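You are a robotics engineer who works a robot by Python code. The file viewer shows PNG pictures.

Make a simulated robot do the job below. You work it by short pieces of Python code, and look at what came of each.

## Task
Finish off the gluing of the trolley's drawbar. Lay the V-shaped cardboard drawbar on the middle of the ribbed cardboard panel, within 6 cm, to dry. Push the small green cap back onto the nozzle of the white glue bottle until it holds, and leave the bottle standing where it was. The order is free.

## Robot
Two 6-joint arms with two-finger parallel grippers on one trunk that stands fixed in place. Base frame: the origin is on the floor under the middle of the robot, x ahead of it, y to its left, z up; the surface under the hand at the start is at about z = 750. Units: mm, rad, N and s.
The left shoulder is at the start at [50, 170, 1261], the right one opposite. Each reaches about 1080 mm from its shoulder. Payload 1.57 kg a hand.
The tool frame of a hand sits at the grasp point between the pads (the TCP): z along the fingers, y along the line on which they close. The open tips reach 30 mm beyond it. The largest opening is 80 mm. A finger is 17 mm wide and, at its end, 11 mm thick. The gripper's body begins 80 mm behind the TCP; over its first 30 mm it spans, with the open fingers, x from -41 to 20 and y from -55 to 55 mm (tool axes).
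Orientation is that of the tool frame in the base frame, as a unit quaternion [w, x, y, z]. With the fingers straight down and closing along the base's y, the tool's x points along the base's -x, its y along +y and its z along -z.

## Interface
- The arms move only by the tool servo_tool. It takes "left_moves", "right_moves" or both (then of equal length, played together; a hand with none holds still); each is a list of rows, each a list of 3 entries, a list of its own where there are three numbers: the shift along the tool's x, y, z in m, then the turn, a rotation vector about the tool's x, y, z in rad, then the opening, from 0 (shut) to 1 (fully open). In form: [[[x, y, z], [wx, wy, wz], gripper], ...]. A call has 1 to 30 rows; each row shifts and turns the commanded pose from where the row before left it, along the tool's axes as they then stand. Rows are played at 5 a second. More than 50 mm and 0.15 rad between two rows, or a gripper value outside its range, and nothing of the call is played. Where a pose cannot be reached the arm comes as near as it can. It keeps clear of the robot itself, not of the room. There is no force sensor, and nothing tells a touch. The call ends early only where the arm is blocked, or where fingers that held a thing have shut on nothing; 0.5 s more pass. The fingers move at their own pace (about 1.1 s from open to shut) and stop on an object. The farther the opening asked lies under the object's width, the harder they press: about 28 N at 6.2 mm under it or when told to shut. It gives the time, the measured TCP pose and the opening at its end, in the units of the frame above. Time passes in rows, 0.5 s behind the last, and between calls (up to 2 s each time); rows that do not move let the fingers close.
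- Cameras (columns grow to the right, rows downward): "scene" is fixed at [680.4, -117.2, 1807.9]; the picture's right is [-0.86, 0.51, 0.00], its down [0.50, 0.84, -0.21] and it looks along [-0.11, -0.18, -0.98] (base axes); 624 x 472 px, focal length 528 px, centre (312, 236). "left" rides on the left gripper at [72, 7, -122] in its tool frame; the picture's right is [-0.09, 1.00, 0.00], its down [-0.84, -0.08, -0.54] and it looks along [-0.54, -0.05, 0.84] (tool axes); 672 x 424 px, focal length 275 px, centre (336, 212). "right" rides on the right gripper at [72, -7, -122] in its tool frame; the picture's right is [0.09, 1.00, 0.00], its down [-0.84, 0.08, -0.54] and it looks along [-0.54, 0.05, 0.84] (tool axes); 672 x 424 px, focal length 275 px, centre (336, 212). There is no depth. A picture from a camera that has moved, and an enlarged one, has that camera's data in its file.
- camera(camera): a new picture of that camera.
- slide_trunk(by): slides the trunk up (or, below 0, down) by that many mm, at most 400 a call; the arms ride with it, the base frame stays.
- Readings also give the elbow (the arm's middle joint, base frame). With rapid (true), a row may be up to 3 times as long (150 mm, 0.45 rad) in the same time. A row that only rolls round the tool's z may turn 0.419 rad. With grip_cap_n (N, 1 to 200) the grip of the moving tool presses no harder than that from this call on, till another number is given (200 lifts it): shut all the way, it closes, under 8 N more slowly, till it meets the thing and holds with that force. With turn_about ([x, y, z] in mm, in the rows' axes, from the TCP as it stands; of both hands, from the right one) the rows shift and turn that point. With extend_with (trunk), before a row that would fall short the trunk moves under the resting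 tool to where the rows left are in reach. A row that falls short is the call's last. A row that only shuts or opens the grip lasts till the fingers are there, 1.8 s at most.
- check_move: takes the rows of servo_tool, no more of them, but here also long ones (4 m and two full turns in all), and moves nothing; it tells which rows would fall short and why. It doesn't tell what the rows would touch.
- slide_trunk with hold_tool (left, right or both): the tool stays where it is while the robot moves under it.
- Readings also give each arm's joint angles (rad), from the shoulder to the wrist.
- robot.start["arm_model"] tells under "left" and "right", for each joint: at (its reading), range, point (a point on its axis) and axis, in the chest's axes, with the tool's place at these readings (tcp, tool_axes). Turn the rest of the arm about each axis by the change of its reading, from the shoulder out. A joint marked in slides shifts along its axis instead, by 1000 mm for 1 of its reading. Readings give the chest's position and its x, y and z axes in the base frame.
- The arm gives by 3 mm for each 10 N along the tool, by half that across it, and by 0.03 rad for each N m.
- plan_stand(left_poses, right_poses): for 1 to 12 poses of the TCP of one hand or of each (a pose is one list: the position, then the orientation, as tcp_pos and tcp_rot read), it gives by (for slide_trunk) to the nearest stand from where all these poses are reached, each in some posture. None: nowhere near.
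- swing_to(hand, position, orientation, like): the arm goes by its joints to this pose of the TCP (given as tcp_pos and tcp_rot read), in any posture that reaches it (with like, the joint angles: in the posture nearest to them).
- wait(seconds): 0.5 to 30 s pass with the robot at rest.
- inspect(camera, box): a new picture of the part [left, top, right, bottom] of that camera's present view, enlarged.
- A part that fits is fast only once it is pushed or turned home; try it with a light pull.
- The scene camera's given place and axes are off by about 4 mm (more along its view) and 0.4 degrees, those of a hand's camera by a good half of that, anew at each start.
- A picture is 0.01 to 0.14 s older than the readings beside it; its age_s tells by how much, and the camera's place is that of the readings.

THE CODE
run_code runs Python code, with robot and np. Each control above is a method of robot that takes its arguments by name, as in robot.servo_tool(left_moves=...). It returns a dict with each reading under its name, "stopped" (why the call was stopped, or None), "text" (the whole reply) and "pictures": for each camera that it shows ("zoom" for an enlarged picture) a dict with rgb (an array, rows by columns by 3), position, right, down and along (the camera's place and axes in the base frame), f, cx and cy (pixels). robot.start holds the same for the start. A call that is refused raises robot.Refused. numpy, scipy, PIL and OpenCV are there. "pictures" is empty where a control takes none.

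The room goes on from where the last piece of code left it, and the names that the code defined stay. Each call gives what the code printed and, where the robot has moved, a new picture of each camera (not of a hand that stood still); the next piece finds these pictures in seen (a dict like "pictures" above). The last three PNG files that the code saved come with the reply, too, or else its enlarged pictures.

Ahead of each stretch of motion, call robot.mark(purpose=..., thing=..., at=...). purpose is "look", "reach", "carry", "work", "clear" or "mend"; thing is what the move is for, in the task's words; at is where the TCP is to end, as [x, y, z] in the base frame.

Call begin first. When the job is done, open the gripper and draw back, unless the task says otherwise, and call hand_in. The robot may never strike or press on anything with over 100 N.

Request:
begin()

```text
The code runs in /workdir/runs/start0.
time: 0.0
left_tcp_pos: [793.2, 169.1, 1040.6]
left_tcp_rot: [0.0, 0.0, 1.0, 0.0]
left_width: 80.1
left_joint angles: [0.0, 0.0, 0.155, 0.187, 0.0, -1.571, 0.0]
left_elbow: [695.6, 168.5, 1258.5]
right_tcp_pos: [494.2, -558.9, 1040.1]
right_tcp_rot: [0.0, 0.0, 1.0, -0.001]
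right_width: 79.9
right_joint angles: [0.719, 0.0, 0.094, 0.094, 0.0, -1.571, -0.719]
right_elbow: [419.2, -491.9, 1261.7]
trunk travel left (down, up): [-766.0, 204.0]
chest position: [0.9, -0.0, 1260.8]
chest axes: [[1.0, 0.0002, -0.0005], [-0.0002, 1.0, 0.0005], [0.0005, -0.0005, 1.0]]
at 0 s; pictures: scene, right, left
```

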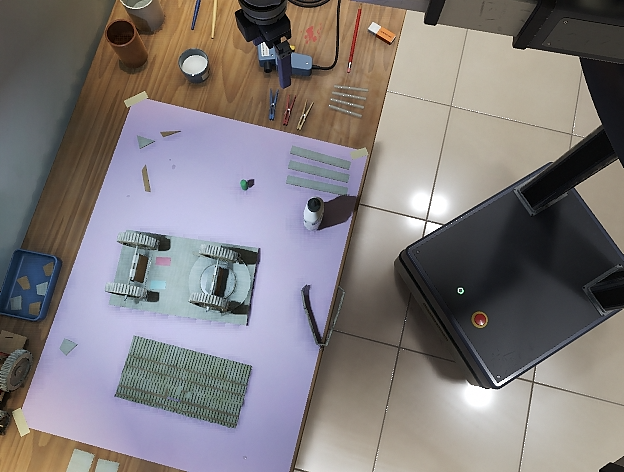

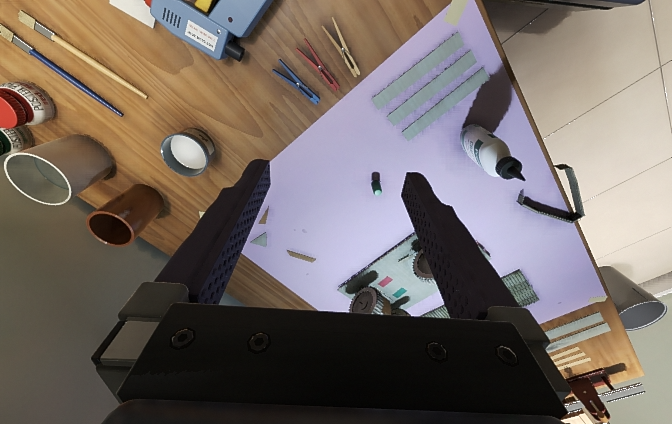

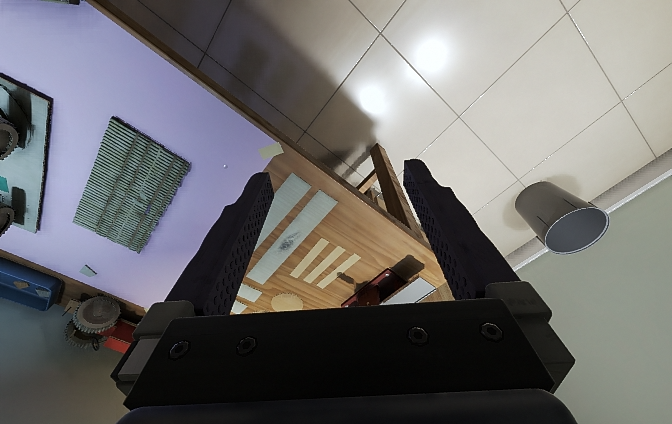

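```python
import json
print(robot.start.keys())
for k,v in robot.start['pictures'].items():
    print(k,{a:b for a,b in v.items() if a!='rgb'})
print(robot.start['arm_model'])
from PIL import Image
def zoom(cam,box,name=None):
    r=robot.inspect(camera=cam,box=box)
    p=r['pictures']['zoom']
    if name: Image.fromarray(p['rgb']).save(name)
    return p
z1=zoom('scene',[280,270,370,360],'z1.png')
z2=zoom('scene',[225,160,345,250],'z2.png')
z3=zoom('right',[440,100,610,240],'z3.png')
print({a:b for a,b in z1.items() if a!='rgb'}, z1['rgb'].shape)
```

```text
dict_keys(['stopped', 'text', 'time', 'left_tcp_pos', 'left_tcp_rot', 'left_width', 'left_joint angles', 'left_elbow', 'right_tcp_pos', 'right_tcp_rot', 'right_width', 'right_joint angles', 'right_elbow', 'trunk travel left (down, up)', 'chest position', 'chest axes', 'pictures', 'arm_model'])
scene {'position': array([ 680.4, -117.2, 1807.9]), 'right': array([-0.8593,  0.5115,  0.    ]), 'down': array([ 0.4999,  0.8397, -0.2119]), 'along': array([-0.1084, -0.1821, -0.9773]), 'f': 528.1, 'cx': 312.0, 'cy': 236.0, 'age_s': 0.044}
right {'position': array([ 420.7, -564.9, 1158.2]), 'right': array([-9.280e-02,  9.956e-01, -1.000e-04]), 'down': array([0.8366, 0.0781, 0.5422]), 'along': array([ 0.5398,  0.0502, -0.8402]), 'f': 275.1, 'cx': 336.0, 'cy': 212.0, 'age_s': 0.034}
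left {'position': array([ 720.6,  175.3, 1160.1]), 'right': array([ 0.0922,  0.9958, -0.    ]), 'down': array([ 0.8369, -0.0776,  0.5418]), 'along': array([ 0.5394, -0.0499, -0.8405]), 'f': 275.1, 'cx': 336.0, 'cy': 212.0, 'age_s': 0.049}
{'left': {'at': [0.0, 0.0, 0.15516, 0.18745, 0.0, -1.5708, 0.0], 'range': [[-1.8675, 1.8675], [0.0, 0.0], [0.0, 0.24435], [0.0, 0.24435], [-2.86234, 2.86234], [-2.00713, 2.00713], [-3.00197, 3.00197]], 'point': [[49.4, 170.6, -109.4], [49.3, 170.7, 0.6], [484.5, 170.7, 0.9], [691.9, 170.7, 1.0], [691.9, 170.7, 1.0], [791.9, 170.7, 1.0], [791.9, 170.6, -64.0]], 'axis': [[-0.0005, 0.0005, 1.0], [0.0, 0.0, 0.0], [1.0, 0.0, 0.0006], [1.0, 0.0, 0.0006], [-1.0, 0.0, -0.0006], [0.0, -1.0, 0.0005], [-0.0005, 0.0005, 1.0]], 'slides': [False, False, True, True, False, False, False], 'tcp': [792.0, 170.6, -219.0], 'tool_axes': [[-1.0, 0.0, -0.0005], [0.0, 1.0, -0.0005], [0.0005, -0.0005, -1.0]]}, 'right': {'at': [0.71908, 0.0, 0.09407, 0.09407, -0.00035, -1.57045, -0.7189], 'range': [[-1.8675, 1.8675], [0.0, 0.0], [0.0, 0.24435], [0.0, 0.24435], [-2.86234, 2.86234], [-2.00713, 2.00713], [-3.00197, 3.00197]], 'point': [[49.4, -169.4, -109.2], [49.3, -169.3, 0.8], [330.8, -415.7, 1.1], [416.7, -490.9, 1.2], [416.7, -490.9, 1.2], [492.0, -556.8, 1.2], [492.0, -556.8, -63.8]], 'axis': [[0.0005, -0.0005, -1.0], [0.0, 0.0, 0.0], [0.7525, -0.6586, 0.0008], [0.7525, -0.6586, 0.0008], [0.7525, -0.6586, 0.0008], [-0.6586, -0.7525, 0.0004], [0.0006, -0.001, -1.0]], 'slides': [False, False, True, True, False, False, False], 'tcp': [492.1, -557.0, -218.8], 'tool_axes': [[-1.0, 0.0001, -0.0006], [0.0, 1.0, -0.001], [0.0006, -0.001, -1.0]]}}
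{'position': array([ 680.4, -117.2, 1807.9]), 'right': array([-0.8593,  0.5115,  0.    ]), 'down': array([ 0.4999,  0.8397, -0.2119]), 'along': array([-0.1084, -0.1821, -0.9773]), 'f': 2769.7, 'cx': 243.8, 'cy': -178.3, 'age_s': 0.044} (472, 624, 3)
at 0 s; pictures: z1.png, z2.png, z3.png
```

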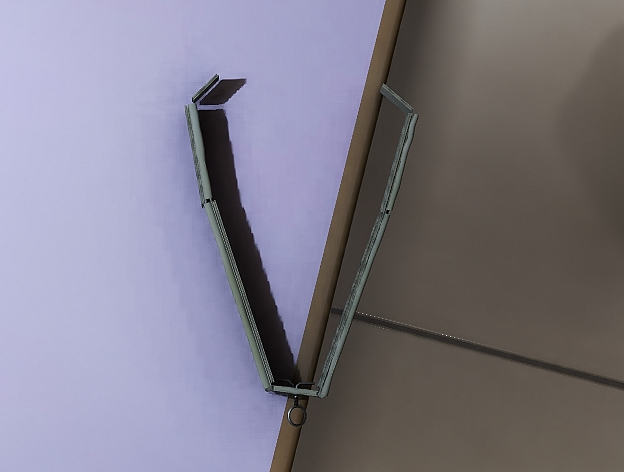

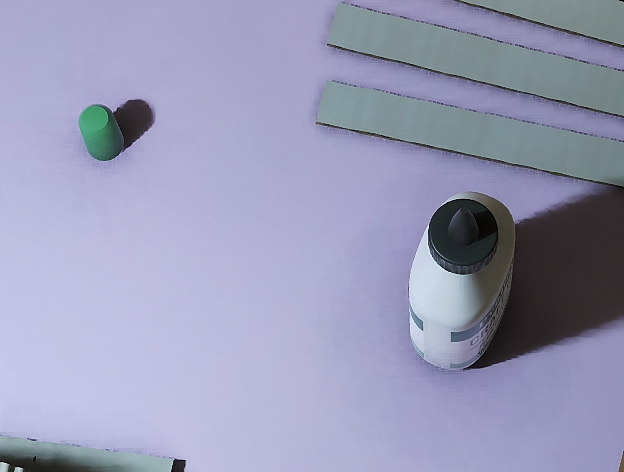

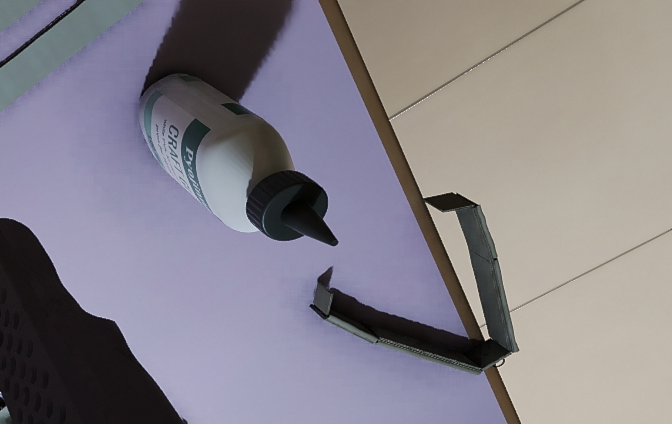

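```python
def ray(p,u,v):
    d=np.array(p['along'])+np.array(p['right'])*(u-p['cx'])/p['f']+np.array(p['down'])*(v-p['cy'])/p['f']
    return np.array(p['position'],float),d/np.linalg.norm(d)
def onz(p,u,v,z):
    o,d=ray(p,u,v); return o+d*(z-o[2])/d[2]
def tri(*obs):
    A=np.zeros((3,3));b=np.zeros(3);rs=[]
    for p,u,v in obs:
        o,d=ray(p,u,v);M=np.eye(3)-np.outer(d,d);A+=M;b+=M@o;rs.append((o,M))
    x=np.linalg.solve(A,b)
    return x.round(1),[round(float(np.linalg.norm(M@(x-o))),1) for o,M in rs]
def proj(p,X):
    d=np.array(X,float)-p['position'];zz=d@p['along']
    return np.array([p['cx']+p['f']*(d@p['right'])/zz,p['cy']+p['f']*(d@p['down'])/zz])
np.set_printoptions(suppress=True,precision=3)
S=robot.start['pictures']['scene'];R0=robot.start['pictures']['right'];L0=robot.start['pictures']['left']
print('nozzle',tri((z2,461,208),(z3,336,243)))
for n,uv in dict(p1=(134,336),p2=(252,365),p3=(237,428),p4=(115,396),e1=(366,160),e2=(294,470),cap=(245,187),bot=(313,218)).items(): print(n,onz(S,*uv,750))
z4=zoom('right',[346,160,406,205],'z4.png')
z5=zoom('left',[50,100,290,270],'z5.png')
z6=zoom('scene',[100,320,270,440],'z6.png')
print(robot.check_move(right_moves=[[[0,0,0.2],[0,0,0],1]])['text'])
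```

```text
nozzle (array([ 538.5, -345. ,  883. ]), [2.4, 2.4])
p1 [ 967.269 -320.478  750.   ]
p2 [ 794.861 -153.282  750.   ]
p3 [876.444 -66.484 750.   ]
p4 [1049.731 -237.567  750.   ]
e1 [ 380.721 -397.25   750.   ]
e2 [821.026  53.194 750.   ]
cap [ 629.845 -476.122  750.   ]
bot [ 541.831 -345.941  750.   ]
right hand would fall short: row 1 (row 1: the arm can't take that pose from this posture; short by 200.0 mm and 0.0 rad; the last pose is in reach with the trunk moved by -200.0 mm; with extend_with the robot looks for a place from which the rows are in reach)
at 0 s; pictures: scene, z4.png, z5.png, z6.png
```

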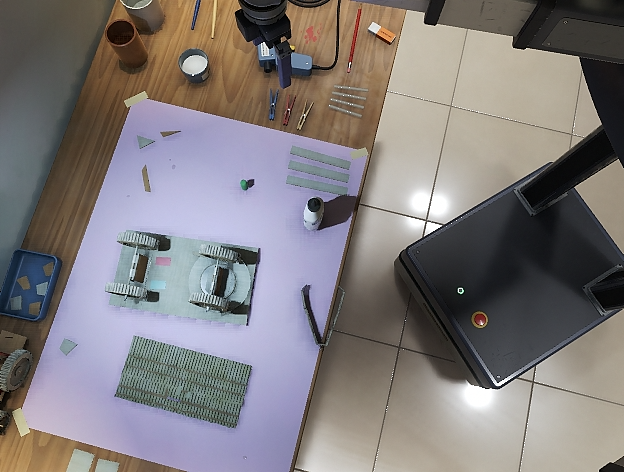

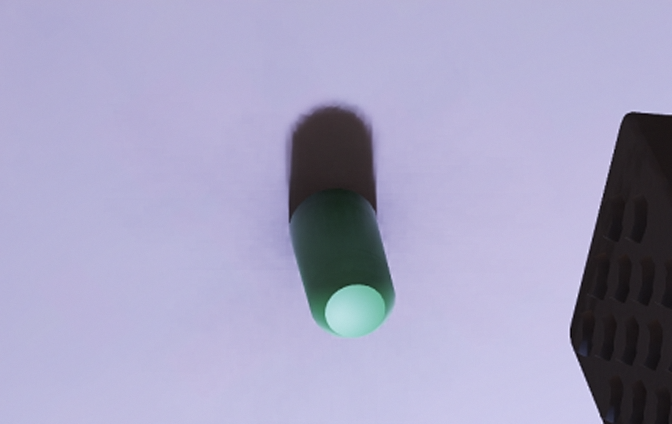

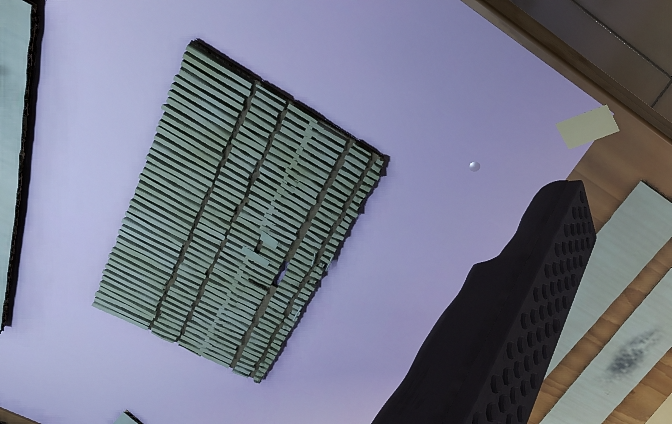

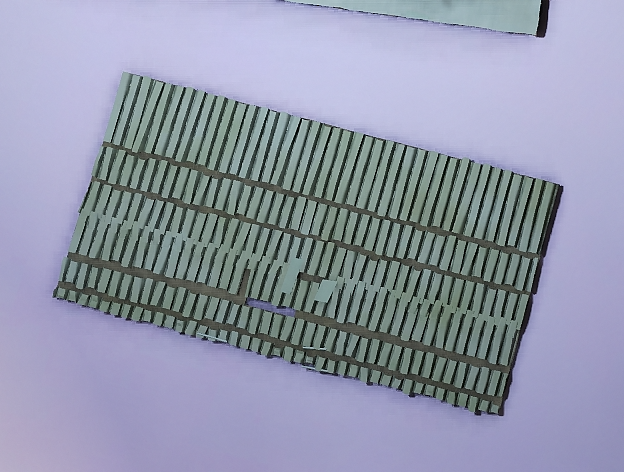

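```python
print('cap top',tri((z2,94,118),(z4,355,311)))
print('cap base',tri((z2,105,143),(z4,333,222)))
for n,a,b in [('c1',(123,72),(93,305)),('c2',(558,184),(191,44)),('c3',(500,415),(386,160)),('c4',(53,296),(258,382))]:
    print(n,tri((z6,*a),(z5,*b)))
print('drop',tri((S,245,458),(z5,474,167)))
z7=zoom('right',[505,150,600,230],'z7.png')
z8=zoom('scene',[295,278,355,323],'z8.png')
z9=zoom('scene',[295,312,355,357],'z9.png')
```

```text
cap top (array([ 628.4, -478.9,  770.7]), [1.4, 1.4])
cap base (array([ 628.1, -478.7,  738. ]), [1.4, 1.4])
c1 (array([ 962.8, -322.1,  754.6]), [3.5, 3.5])
c2 (array([ 792.4, -151.8,  757.9]), [2.3, 2.3])
c3 (array([873.2, -67.5, 757.3]), [3.9, 3.9])
c4 (array([1045.4, -238.8,  754. ]), [4.4, 4.4])
drop (array([884. , -14.1, 756. ]), [4.5, 4.5])
at 0 s; pictures: z7.png, z8.png, z9.png
```

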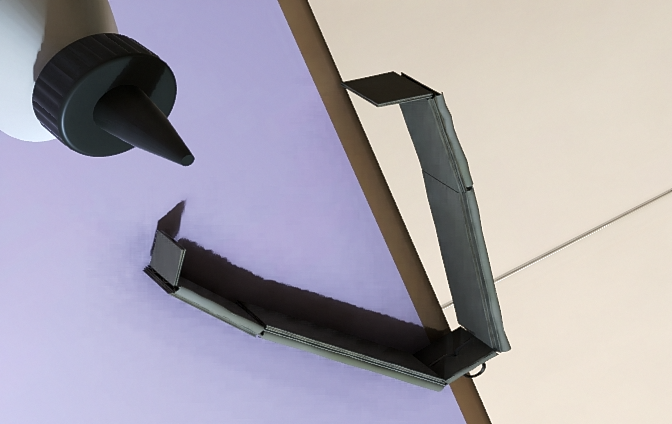

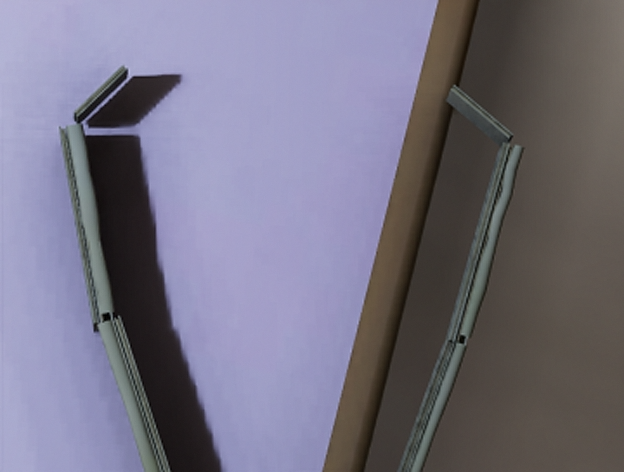

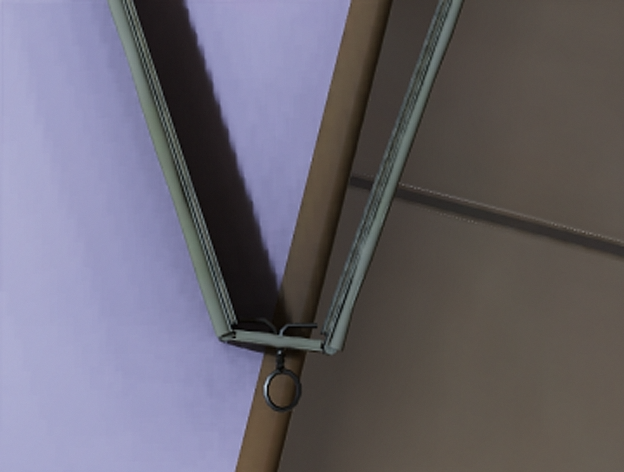

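```python
for n,a,b in [('cornerL',(z8,75,126),(z7,174,291)),('kinkL',(z8,106,317),(z7,262,333)),('apexL',(z9,226,338),(z7,444,387)),('apexR',(z9,335,350),(z7,504,350)),('kinkR',(z8,461,339),(z7,470,188)),('cornerR',(z8,515,147),(z7,437,95)),('tabR top',(z8,456,87),(z7,378,105)),('tabL top',(z8,126,68),(z7,185,250))]:
    print(n,tri(a,b), onz(*a,772).round(1), onz(*b,772).round(1))
print('bottom L corner',onz(z7,146,270,750),onz(z7,146,270,745))
print('bottom R corner',onz(z7,399,75,750),onz(z7,399,75,745))
print('bottom apex R',onz(z7,460,326,750),onz(z7,460,326,745))
# table height from marks
for n,a,b in [('strip',(z2,316,124),(R0,410,139)),('strip2',(z2,327,45),(R0,394,124)),('tri',(S,140,149),(R0,267,246))]:
    print(n,tri(a,b))
```

```text
cornerL (array([ 635.5, -227.7,  757.8]), [1.5, 1.5]) [ 637.4 -227.   772. ] [ 626.6 -238.9  772. ]
kinkL (array([ 648.3, -192.9,  758.9]), [2.2, 2.2]) [ 650.7 -193.1  772. ] [ 639.  -204.1  772. ]
apexL (array([ 664.1, -121.4,  758.3]), [2.7, 2.7]) [ 666.6 -122.6  772. ] [ 653.5 -135.2  772. ]
apexR (array([ 648. , -109.3,  757.9]), [2.3, 2.3]) [ 650.4 -110.4  772. ] [ 638.  -124.2  772. ]
kinkR (array([ 592.1, -155. ,  758.3]), [2.6, 2.6]) [ 595.6 -155.6  772. ] [ 584.1 -167.8  772. ]
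cornerR (array([ 564.1, -181. ,  757.1]), [2.6, 2.6]) [ 568.1 -181.1  772. ] [ 556.6 -194.1  772. ]
tabR top (array([ 568.3, -196.7,  757.3]), [2.1, 2.1]) [ 571.8 -196.5  772. ] [ 561.1 -209.2  772. ]
tabL top (array([ 620.9, -231.9,  758.3]), [2.2, 2.2]) [ 623.6 -231.5  772. ] [ 612.3 -242.2  772. ]
bottom L corner [ 631.522 -232.994  750.   ] [ 634.104 -228.928  745.   ]
bottom R corner [ 559.252 -187.856  750.   ] [ 560.949 -183.237  745.   ]
bottom apex R [ 642.63  -119.282  750.   ] [ 645.349 -113.824  745.   ]
strip (array([ 548.4, -440.3,  739.3]), [3.6, 3.6])
strip2 (array([ 528. , -468.6,  736.8]), [2.7, 2.7])
tri (array([ 781.1, -668.1,  740.6]), [0.7, 0.7])
at 0 s; pictures: none, as the robot has not moved
```

```python
for dz in [0.005,0.02,0.04,-0.02]:
    print(dz,robot.check_move(right_moves=[[[0,0,dz],[0,0,0],1]])['text'])
print(robot.check_move(right_moves=[[[0,0,0.02],[0,0,0],1]],left_moves=[[[0,0,0.02],[0,0,0],1]])['text'])
print(robot.check_move(right_moves=[[[-0.13,0.08,0],[0,0,0],1]])['text'])
print(robot.check_move(right_moves=[[[-0.43,0.36,0],[0,0,0],1]])['text'])
print(robot.plan_stand(right_poses=[[628,-479,775,0,0,1,0]])['text'])
print(robot.plan_stand(right_poses=[[628,-479,775,0,0,1,0],[628,-479,800,0,0,1,0]])['text'])
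help(robot.servo_tool)
```

```text
0.005 right hand would fall short: row 1 (row 1: the arm can't take that pose from this posture; short by 5.0 mm and 0.0 rad; no clear posture reaches the last pose from here; with extend_with the robot looks for a place from which the rows are in reach)
0.02 right hand would fall short: row 1 (row 1: the arm can't take that pose from this posture; short by 20.0 mm and 0.0 rad; no clear posture reaches the last pose from here; with extend_with the robot looks for a place from which the rows are in reach)
0.04 right hand would fall short: row 1 (row 1: the arm can't take that pose from this posture; short by 40.0 mm and 0.0 rad; no clear posture reaches the last pose from here; with extend_with the robot looks for a place from which the rows are in reach)
-0.02 right hand would fall short: row 1 (row 1: the arm can't take that pose from this posture; short by 20.0 mm and 0.0 rad; no clear posture reaches the last pose from here; with extend_with the robot looks for a place from which the rows are in reach)
left hand would fall short: row 1 (row 1: the arm can't take that pose from this posture; short by 20.0 mm and 0.0 rad; no clear posture reaches the last pose from here; with extend_with the robot looks for a place from which the rows are in reach)
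right hand would fall short: row 1 (row 1: the arm can't take that pose from this posture; short by 20.0 mm and 0.0 rad; no clear posture reaches the last pose from here; with extend_with the robot looks for a place from which the rows are in reach)
every row is in reach
every row is in reach
by: None
by: None
Help on function call in module __main__:

call(**given)
at 0 s; pictures: scene
```

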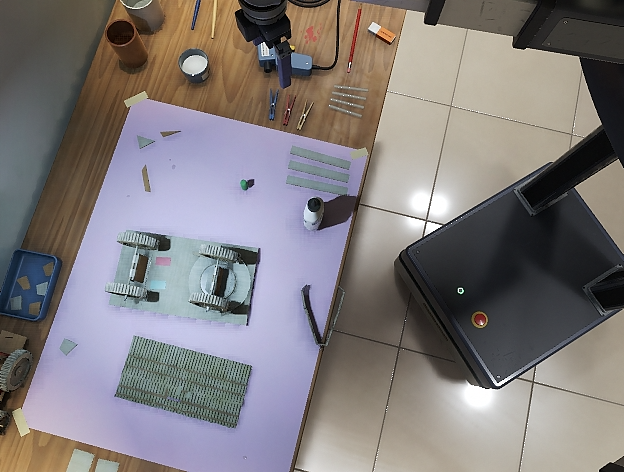

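```python
from scipy.spatial.transform import Rotation as Rot
for uv in [(200,78),(300,152),(400,224)]:
    q=onz(L0,*uv,750); print('edge',q, (np.array([793,169])-q[:2])@np.array([-0.716,0.70]))
state={'r':robot.start,'g':1.0}
def RM(q): return Rot.from_quat([q[1],q[2],q[3],q[0]]).as_matrix()
def pose():
    r=state['r']; return np.array(r['right_tcp_pos'],float),RM(r['right_tcp_rot'])
def yaw_of(R): return np.arctan2(-R[0,1],R[1,1])
def Ryaw(a): return Rot.from_rotvec([0,0,a]).as_matrix()@np.diag([-1.,1,-1])
def rows_to(xy,yaw=None,g=None,n=None,step=25.):
    p,R=pose(); a0=yaw_of(R); a1=a0 if yaw is None else yaw
    g0=state['g']; g1=g0 if g is None else g
    d=np.array([xy[0]-p[0],xy[1]-p[1],0.])
    if n is None: n=int(max(2,np.ceil(np.linalg.norm(d)/step),np.ceil(abs(a1-a0)/0.092)))
    t=np.linspace(0,1,n+1); s=3*t**2-2*t**3
    rows=[]
    for i in range(n):
        ds=s[i+1]-s[i]; Ri=Ryaw(a0+(a1-a0)*s[i]); v=Ri.T@d*ds/1000
        rows.append([[float(v[0]),float(v[1]),0.],[0.,0.,float(-(a1-a0)*ds)],float(g0+(g1-g0)*s[i+1])])
    return rows
def show(r):
    state['r']=r
    print('t',r['time'],'stopped',r['stopped'],'pos',r['right_tcp_pos'],'rot',r['right_tcp_rot'],'w',r['right_width'],'chest',r['chest position'],'L',r['left_tcp_pos'])
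def play(rows,**k):
    r=robot.servo_tool(right_moves=rows,**k); state['g']=rows[-1][2]; show(r); return r
def slide(by):
    r=robot.slide_trunk(by=float(by)); show(r); return r
robot.mark(purpose='reach',thing='small green cap',at=[628,-479,785])
r=play(rows_to([628,-479],g=0.5))
print(r['text']); print(r['pictures'].keys())
R1=robot.camera(camera='right')['pictures']['right']
def zat(cam,P,X,w=60,name=None):
    u,v=proj(P,X); H,W=P['rgb'].shape[:2]; h=w*H/W
    l=int(np.clip(u-w/2,0,W-w)); t=int(np.clip(v-h/2,0,H-h))
    return zoom(cam,[l,t,l+w,int(t+h)],name)
a1=zat('right',R1,[628,-479,758],112,'a1.png')
b1=zat('right',R1,[539,-345,870],112,'b1.png')
c1=zat('right',R1,[620,-175,755],112,'c1.png')
```

```text
edge [752.597 -11.995 750.   ] 97.76839324120398
edge [868.101 105.449 750.   ] 98.25802658619018
edge [1020.497  264.854  750.   ] 95.78964204550587
t 2.1 stopped None pos [627.5, -479.4, 1039.0] rot [-0.001, 0.001, 1.0, -0.001] w 39.1 chest [1.1, 0.2, 1260.8] L [793.1, 169.3, 1040.4]
time: 2.1
left_tcp_pos: [793.1, 169.3, 1040.4]
left_tcp_rot: [-0.001, 0.0, 1.0, 0.001]
left_width: 80.1
left_joint angles: [0.0, 0.0, 0.155, 0.187, 0.0, -1.571, 0.0]
left_elbow: [691.2, 170.1, 1263.3]
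right_tcp_pos: [627.5, -479.4, 1039.0]
right_tcp_rot: [-0.001, 0.001, 1.0, -0.001]
right_width: 39.1
right_joint angles: [0.49, 0.0, 0.127, 0.127, -0.002, -1.571, -0.489]
right_elbow: [539.7, -433.5, 1261.6]
right joints allow a turn about the tool's z of: [3.491, -2.443]
trunk travel left (down, up): [-766.0, 204.0]
chest position: [1.1, 0.2, 1260.8]
chest axes: [[1.0, 0.0001, -0.0007], [-0.0001, 1.0, 0.0004], [0.0007, -0.0004, 1.0]]
dict_keys([])
at 2 s; pictures: scene, right, a1.png, b1.png, c1.png
```

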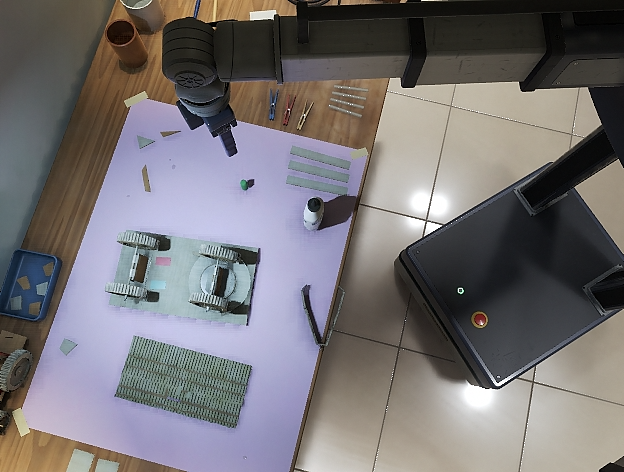

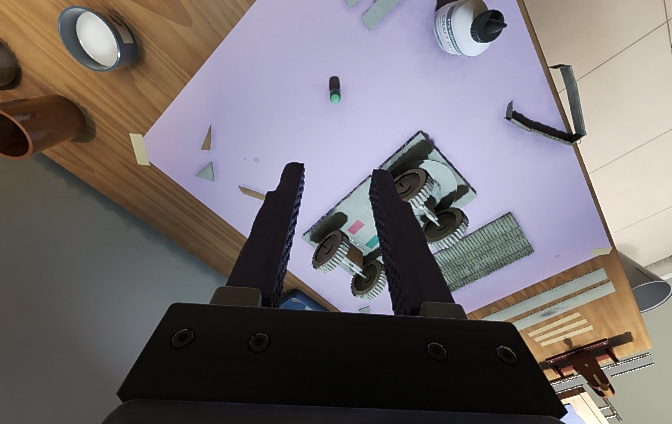

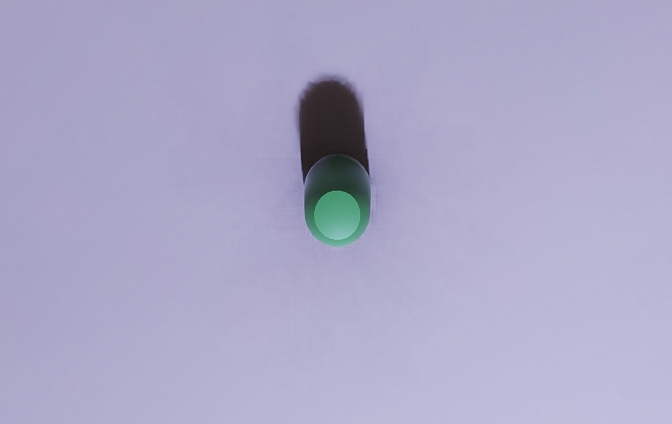

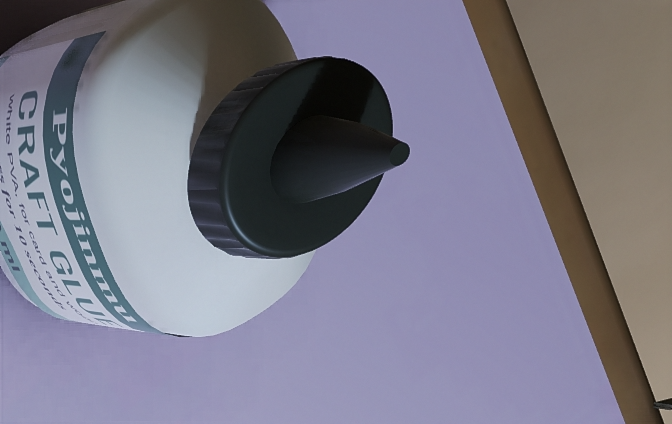

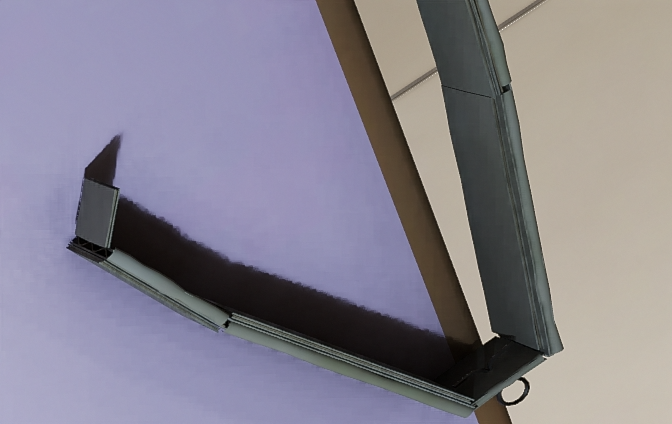

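```python
print('cap top',tri((a1,337,215),(z4,355,311)))
print('cap base',tri((a1,336,186),(z4,333,222)))
print('nozzle',tri((b1,400,153),(z7,188,160)))
print('kinkL',tri((c1,226,324),(z7,262,333)))
print('kinkR',tri((c1,506,89),(z7,470,188)))
print('apexR',tri((c1,556,351),(z7,504,350)))
print('apexRb',tri((c1,496,334),(z7,460,326)))
print('shadow tip',tri((c1,121,134),(z7,185,200)))
print('tri',tri((R1,214,181),(R0,267,246)))
print({a:b for a,b in R1.items() if a!='rgb'})
```

```text
cap top (array([ 624.7, -479.3,  775.8]), [0.2, 0.2])
cap base (array([ 623.9, -479.5,  744.7]), [0.4, 0.4])
nozzle (array([ 535.9, -345.1,  884.1]), [0.1, 0.1])
kinkL (array([ 645.8, -192.8,  759.9]), [0.1, 0.1])
kinkR (array([ 589.6, -154.3,  758.8]), [0.0, 0.0])
apexR (array([ 645.2, -109.4,  759.2]), [0.2, 0.2])
apexRb (array([ 645.8, -112.7,  744.2]), [0.2, 0.2])
shadow tip (array([ 608.5, -227.1,  743.8]), [0.0, 0.0])
tri (array([ 774.6, -666.4,  749. ]), [1.2, 1.2])
{'position': array([ 555.3, -484.4, 1159.7]), 'right': array([-0.09 ,  0.996, -0.001]), 'down': array([0.838, 0.076, 0.54 ]), 'along': array([ 0.538,  0.048, -0.842]), 'f': 275.1, 'cx': 336.0, 'cy': 212.0, 'age_s': 0.047}
at 2 s; pictures: none, as the robot has not moved
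```

```python
r=slide(-195)
R2=robot.camera(camera='right')['pictures']['right']
a2=zat('right',R2,[625,-479,762],112,'a2.png')
f2=zoom('right',[266,130,406,218],'f2.png')
print({a:b for a,b in R2.items() if a!='rgb'})
```

```text
t 4.9 stopped None pos [626.3, -478.3, 845.9] rot [-0.001, 0.001, 1.0, -0.001] w 39.1 chest [1.2, -1.0, 1065.6] L [792.4, 170.0, 844.9]
{'position': array([ 553.4, -485.2,  965.1]), 'right': array([-0.092,  0.996, -0.   ]), 'down': array([0.837, 0.077, 0.541]), 'along': array([ 0.539,  0.05 , -0.841]), 'f': 275.1, 'cx': 336.0, 'cy': 212.0, 'age_s': 0.049}
at 5 s; pictures: scene, right, left, a2.png, f2.png
```

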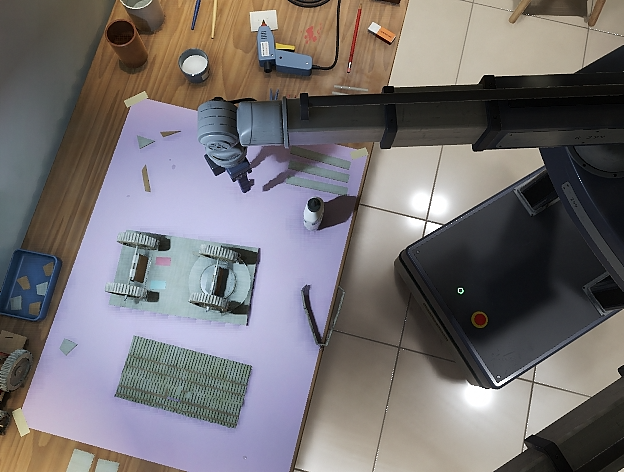

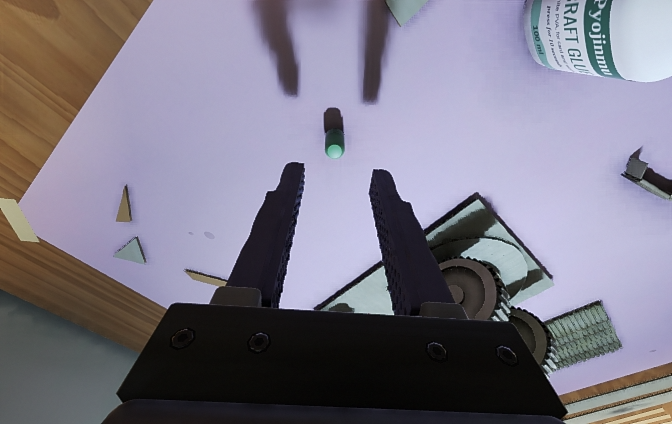

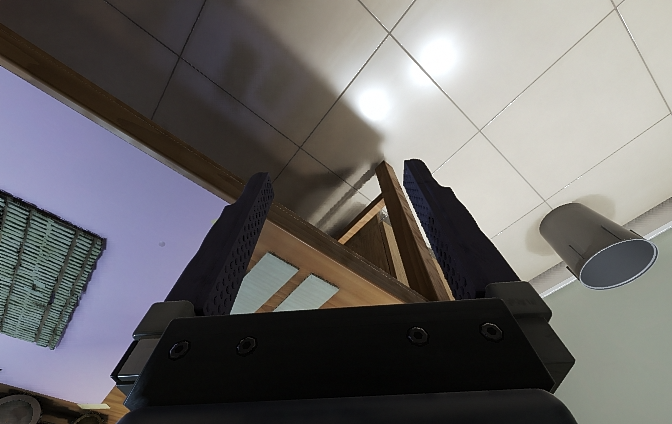

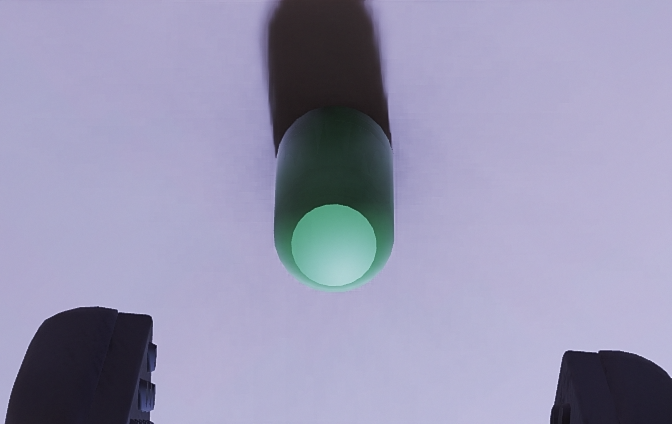

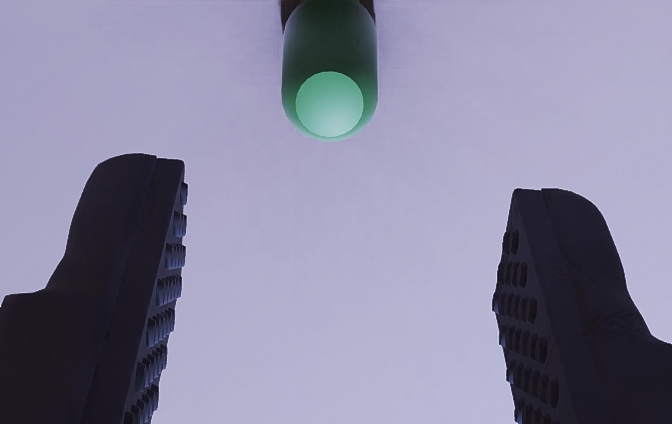

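```python
print('cap top',tri((a1,337,215),(z4,355,311),(a2,334,245)), tri((a1,337,215),(a2,334,245)),tri((z4,355,311),(a2,334,245)))
print('cap base',tri((a1,336,187),(z4,333,222),(a2,334,163)))
X=onz(a2,334,245,776); dep=(X-a2['position'])@a2['along']; print(X,'top dia',85*dep/a2['f'],'body dia',120*(dep+6)/a2['f'])
p,R=pose()
# finger tips in tool frame
def intool(P,u,v,zt=None,yt=None,xt=None):
    p,R=pose(); o,d=ray(P,u,v); o=R.T@(o-p); d=R.T@d
    k,val=(2,zt) if zt is not None else ((1,yt) if yt is not None else (0,xt))
    return o+d*(val-o[k])/d[k]
print('cam in tool',R.T@(R2['position']-p))
print(intool(f2,184,160,30),intool(f2,514,189,30))
print(state['r']['text'])
print('tri corner',tri((R1,214,181),(R0,267,246),(R2,145,263)))
```

```text
cap top (array([ 624.3, -479.4,  775.7]), [0.5, 0.4, 0.8]) (array([ 626.1, -479.4,  768.5]), [0.0, 0.0]) (array([ 622. , -480. ,  780.2]), [0.2, 0.2])
cap base (array([ 623.9, -479.6,  744.4]), [0.5, 0.5, 0.4])
[ 623.349 -479.709  776.   ] top dia 10.144762523323923 body dia 14.758275556865046
cam in tool [  73.124   -7.284 -119.04 ]
[  9.017 -19.378  30.   ] [ 8.978 20.873 30.   ]
time: 4.9
left_tcp_pos: [792.4, 170.0, 844.9]
left_tcp_rot: [-0.001, 0.0, 1.0, 0.001]
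left_width: 80.1
left_joint angles: [0.0, 0.0, 0.155, 0.187, 0.0, -1.571, 0.0]
left_elbow: [690.7, 169.8, 1065.8]
right_tcp_pos: [626.3, -478.3, 845.9]
right_tcp_rot: [-0.001, 0.001, 1.0, -0.001]
right_width: 39.1
right_joint angles: [0.49, 0.0, 0.127, 0.127, -0.002, -1.571, -0.489]
right_elbow: [538.5, -431.8, 1066.1]
trunk travel left (down, up): [-571.0, 399.0]
chest position: [1.2, -1.0, 1065.6]
chest axes: [[1.0, 0.0, -0.0006], [0.0, 1.0, 0.0004], [0.0006, -0.0004, 1.0]]
tri corner (array([ 773. , -666. ,  750.9]), [1.3, 1.3, 0.7])
at 5 s; pictures: none, as the robot has not moved
```

```python
r=play([[[0.0024,-0.002,0],[0,0,0],0.42]])
r=slide(-60)
R3=robot.camera(camera='right')['pictures']['right']
f3=zoom('right',[281,140,393,210],'f3.png')
print({a:b for a,b in R3.items() if a!='rgb'})
```

```text
t 6.1 stopped None pos [622.8, -479.8, 845.3] rot [-0.001, 0.001, 1.0, -0.001] w 33.2 chest [1.2, -1.0, 1065.1] L [793.2, 170.1, 844.8]
t 7.4 stopped None pos [623.5, -480.0, 784.7] rot [-0.001, 0.001, 1.0, -0.001] w 33.2 chest [0.4, -0.6, 1004.5] L [792.0, 169.3, 784.1]
{'position': array([ 552.7, -487.1,  905.4]), 'right': array([-0.091,  0.996,  0.   ]), 'down': array([0.838, 0.076, 0.54 ]), 'along': array([ 0.538,  0.049, -0.842]), 'f': 275.1, 'cx': 336.0, 'cy': 212.0, 'age_s': 0.047}
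at 7 s; pictures: scene, right, left, f3.png
```

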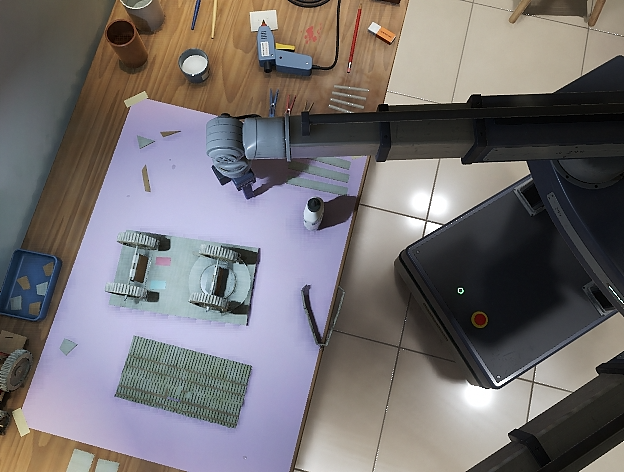

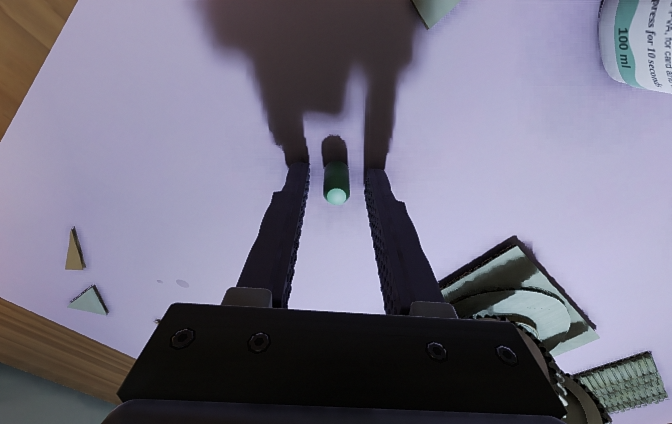

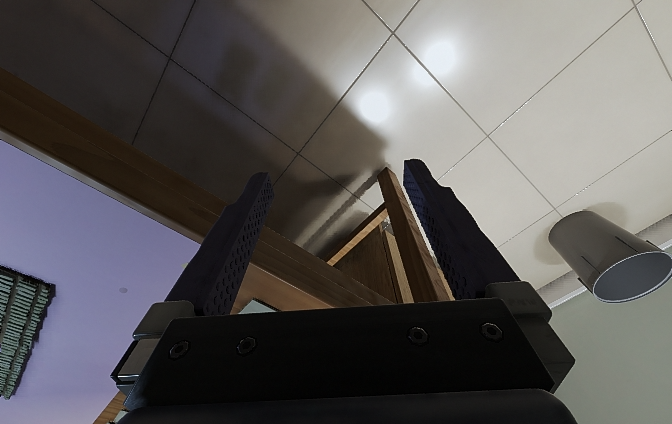

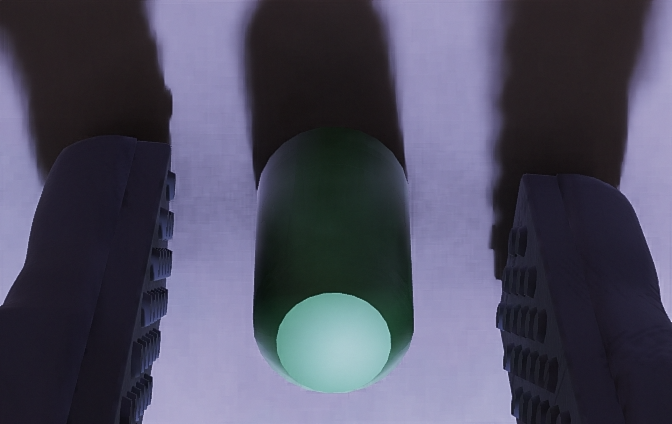

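```python
import cv2
def topfit(P,seed):
    im=P['rgb'].astype(int); g=im[...,1]; 
    sub=cv2.GaussianBlur(P['rgb'],(0,0),1.0).astype(float)
    pts=[]
    from scipy.ndimage import map_coordinates as mc
    for a in np.linspace(0,2*np.pi,72,endpoint=False):
        rr=np.arange(seed[2]-7,seed[2]+7,0.25)
        v=sum(mc(sub[...,c],[seed[1]+rr*np.sin(a),seed[0]+rr*np.cos(a)],order=1) for c in (0,1,2))
        k=np.argmin(np.gradient(v)); 
        if np.gradient(v)[k]<-3: pts.append([seed[0]+rr[k]*np.cos(a),seed[1]+rr[k]*np.sin(a)])
    return np.array(pts)
def circfit(P,pts,z):
    Q=np.array([onz(P,u,v,z)[:2] for u,v in pts]);m=Q.mean(0);Q=Q-m
    for it in range(2):
        A=np.c_[2*Q,np.ones(len(Q))];s=np.linalg.lstsq(A,(Q**2).sum(1),rcond=None)[0];rad=np.sqrt(s[2]+s[0]**2+s[1]**2)
        e=np.linalg.norm(Q-s[:2],axis=1)-rad
        if len(Q)>10: Q=Q[abs(e)<2*e.std()]
    return (s[:2]+m).round(2),round(2*rad,2),round(e.std(),2)
p2=topfit(a2,(334,245,42));p3=topfit(f3,(334,342,53));p1=topfit(a1,(337,215,23))
for z in (772,776,779,782): print(z,circfit(a1,p1,z),circfit(a2,p2,z),circfit(f3,p3,z))
for z in (742,745,748,751): print(z,circfit(a2,[(279,146),(298,118),(333,107),(368,117),(389,143)],z),circfit(f3,[(260,180),(285,143),(333,126),(380,141),(406,178)],z))
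print(intool(f3,170,144,30),intool(f3,524,175,30))
```

```text
772 (array([ 625.45, -479.5 ]), np.float64(10.18), np.float64(0.04)) (array([ 624.85, -479.65]), np.float64(10.35), np.float64(0.02)) (array([ 627.94, -479.9 ]), np.float64(10.59), np.float64(0.02))
776 (array([ 624.73, -479.55]), np.float64(10.08), np.float64(0.04)) (array([ 623.37, -479.77]), np.float64(10.14), np.float64(0.02)) (array([ 625.69, -480.12]), np.float64(10.27), np.float64(0.02))
779 (array([ 624.19, -479.59]), np.float64(10.0), np.float64(0.04)) (array([ 622.26, -479.86]), np.float64(9.98), np.float64(0.02)) (array([ 624.  , -480.28]), np.float64(10.03), np.float64(0.02))
782 (array([ 623.64, -479.63]), np.float64(9.92), np.float64(0.04)) (array([ 621.15, -479.94]), np.float64(9.82), np.float64(0.02)) (array([ 622.3 , -480.44]), np.float64(9.79), np.float64(0.02))
742 (array([ 624.61, -479.68]), np.float64(16.09), np.float64(0.05)) (array([ 626.89, -479.93]), np.float64(16.16), np.float64(0.02))
745 (array([ 623.65, -479.76]), np.float64(15.87), np.float64(0.05)) (array([ 625.52, -480.06]), np.float64(15.87), np.float64(0.02))
748 (array([ 622.69, -479.83]), np.float64(15.65), np.float64(0.05)) (array([ 624.16, -480.19]), np.float64(15.57), np.float64(0.02))
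751 (array([ 621.74, -479.91]), np.float64(15.44), np.float64(0.05)) (array([ 622.8 , -480.32]), np.float64(15.27), np.float64(0.02))
[  6.45  -16.814  30.   ] [ 6.394 18.061 30.   ]
at 7 s; pictures: none, as the robot has not moved
```

```python
r=play([[[0,0,0],[0,0,0],0.0]])
f4=zoom('right',[281,140,393,210],'f4.png')
if 10<r['right_width']<18:
    robot.mark(purpose='carry',thing='small green cap',at=[536,-345,942])
    r=slide(158)
    f5=zoom('right',[281,140,393,210],'f5.png')
    R5=robot.camera(camera='right')['pictures']['right']
    b5=zat('right',R5,[536,-345,868],112,'b5.png')
```

```text
t 8.1 stopped None pos [623.2, -479.8, 784.6] rot [-0.002, 0.001, 1.0, 0.0] w 16.2 chest [0.5, -0.6, 1004.5] L [792.1, 169.3, 784.0]
t 10.1 stopped the held thing left the tool; the commanded pose is now the measured one pos [625.5, -479.9, 890.8] rot [-0.002, 0.001, 1.0, 0.0] w 0.2 chest [1.5, -1.9, 1112.9] L [794.0, 169.4, 891.1]
at 10 s; pictures: scene, right, left, f4.png, f5.png, b5.png
```

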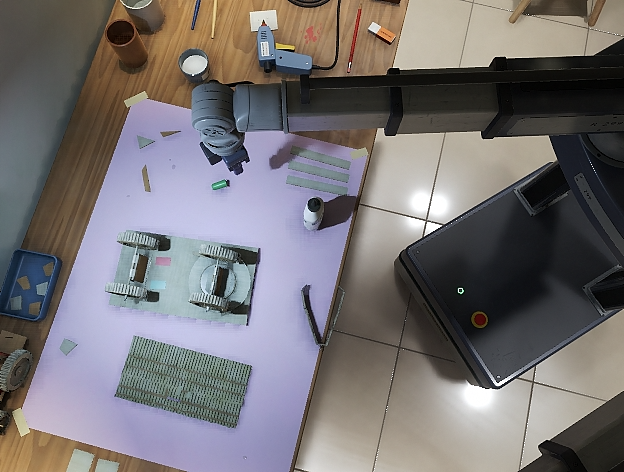

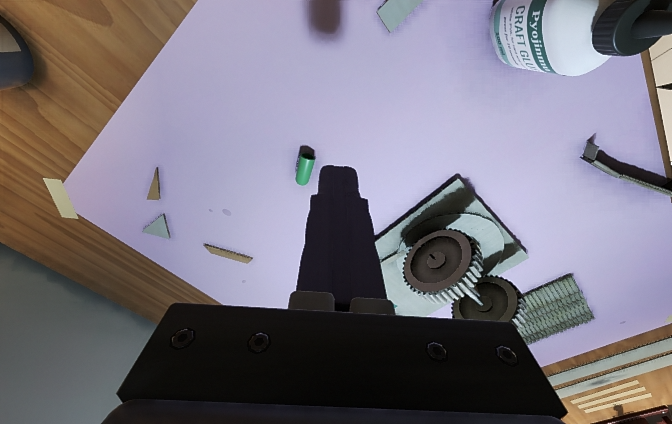

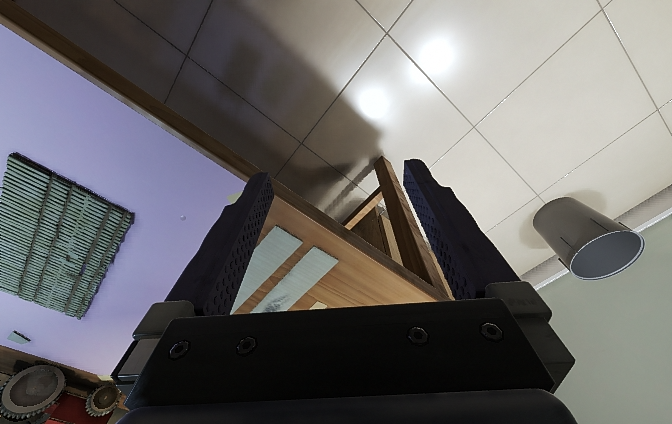

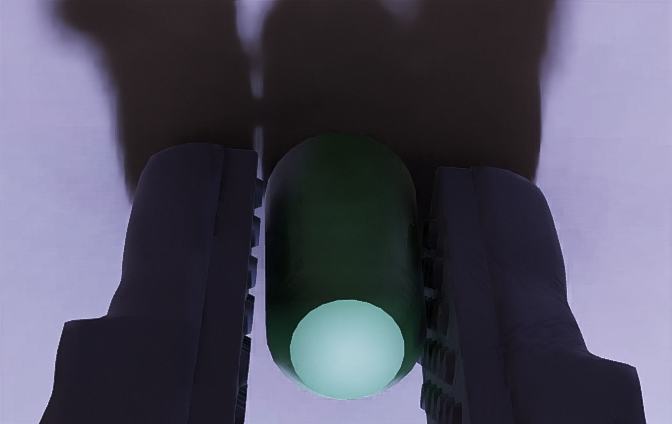

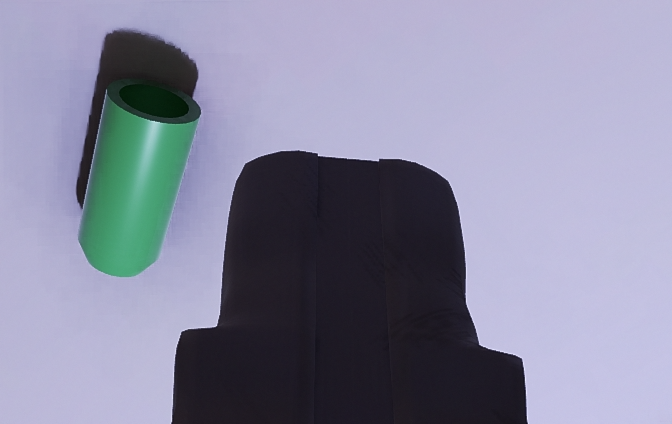

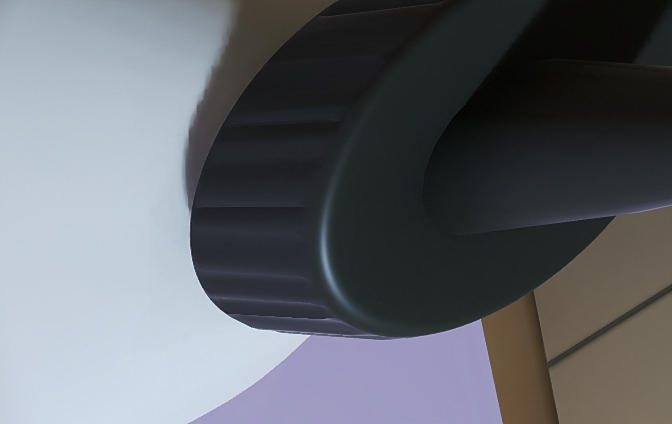

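```python
print(state['r']['text'])
lf=zoom('left',[170,150,350,320]); lg=zoom('left',[370,140,550,310])
pL=np.array(state['r']['left_tcp_pos']);RL=RM(state['r']['left_tcp_rot'])
def rect(P,y,p,R):
    xs=np.arange(-30,30,0.125);zs=np.arange(-45,40,0.125)
    XX,ZZ=np.meshgrid(xs,zs);Q=np.stack([XX,np.full_like(XX,y),ZZ],-1)@R.T+p
    d=Q-P['position'];zz=d@P['along']
    u=P['cx']+P['f']*(d@P['right'])/zz;v=P['cy']+P['f']*(d@P['down'])/zz
    im=cv2.remap(P['rgb'],u.astype('f4'),v.astype('f4'),cv2.INTER_CUBIC)
    im=(255*np.clip(im/120.,0,1)**0.7).astype('u1')
    for x in (-10,0,10): cv2.line(im,(int((x+30)*8),0),(int((x+30)*8),680),(255,0,0),1)
    for z in (-20,0,20,30): cv2.line(im,(0,int((z+45)*8)),(480,int((z+45)*8)),(255,0,0),1)
    return im
Image.fromarray(np.hstack([rect(lf,-40.7,pL,RL),rect(lg,40.7,pL,RL)])).save('pads.png')
s6=zoom('scene',[190,130,270,200],'s6.png')
Image.fromarray((255*np.clip(f4['rgb']/120.,0,1)**0.7).astype('u1')).save('f4b.png')
```

```text
time: 10.1
left_tcp_pos: [794.0, 169.4, 891.1]
left_tcp_rot: [-0.001, 0.0, 1.0, 0.001]
left_width: 80.1
left_joint angles: [0.0, 0.0, 0.155, 0.187, 0.0, -1.571, 0.0]
left_elbow: [692.9, 172.5, 1114.4]
right_tcp_pos: [625.5, -479.9, 890.8]
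right_tcp_rot: [-0.002, 0.001, 1.0, 0.0]
right_width: 0.2
right_joint angles: [0.494, 0.0, 0.126, 0.126, -0.002, -1.573, -0.492]
right_elbow: [536.2, -431.5, 1112.5]
trunk travel left (down, up): [-618.0, 352.0]
chest position: [1.5, -1.9, 1112.9]
chest axes: [[1.0, 0.0, -0.001], [0.0, 1.0, 0.0005], [0.001, -0.0005, 1.0]]
stopped: the held thing left the tool; the commanded pose is now the measured one
at 10 s; pictures: pads.png, s6.png, f4b.png
```

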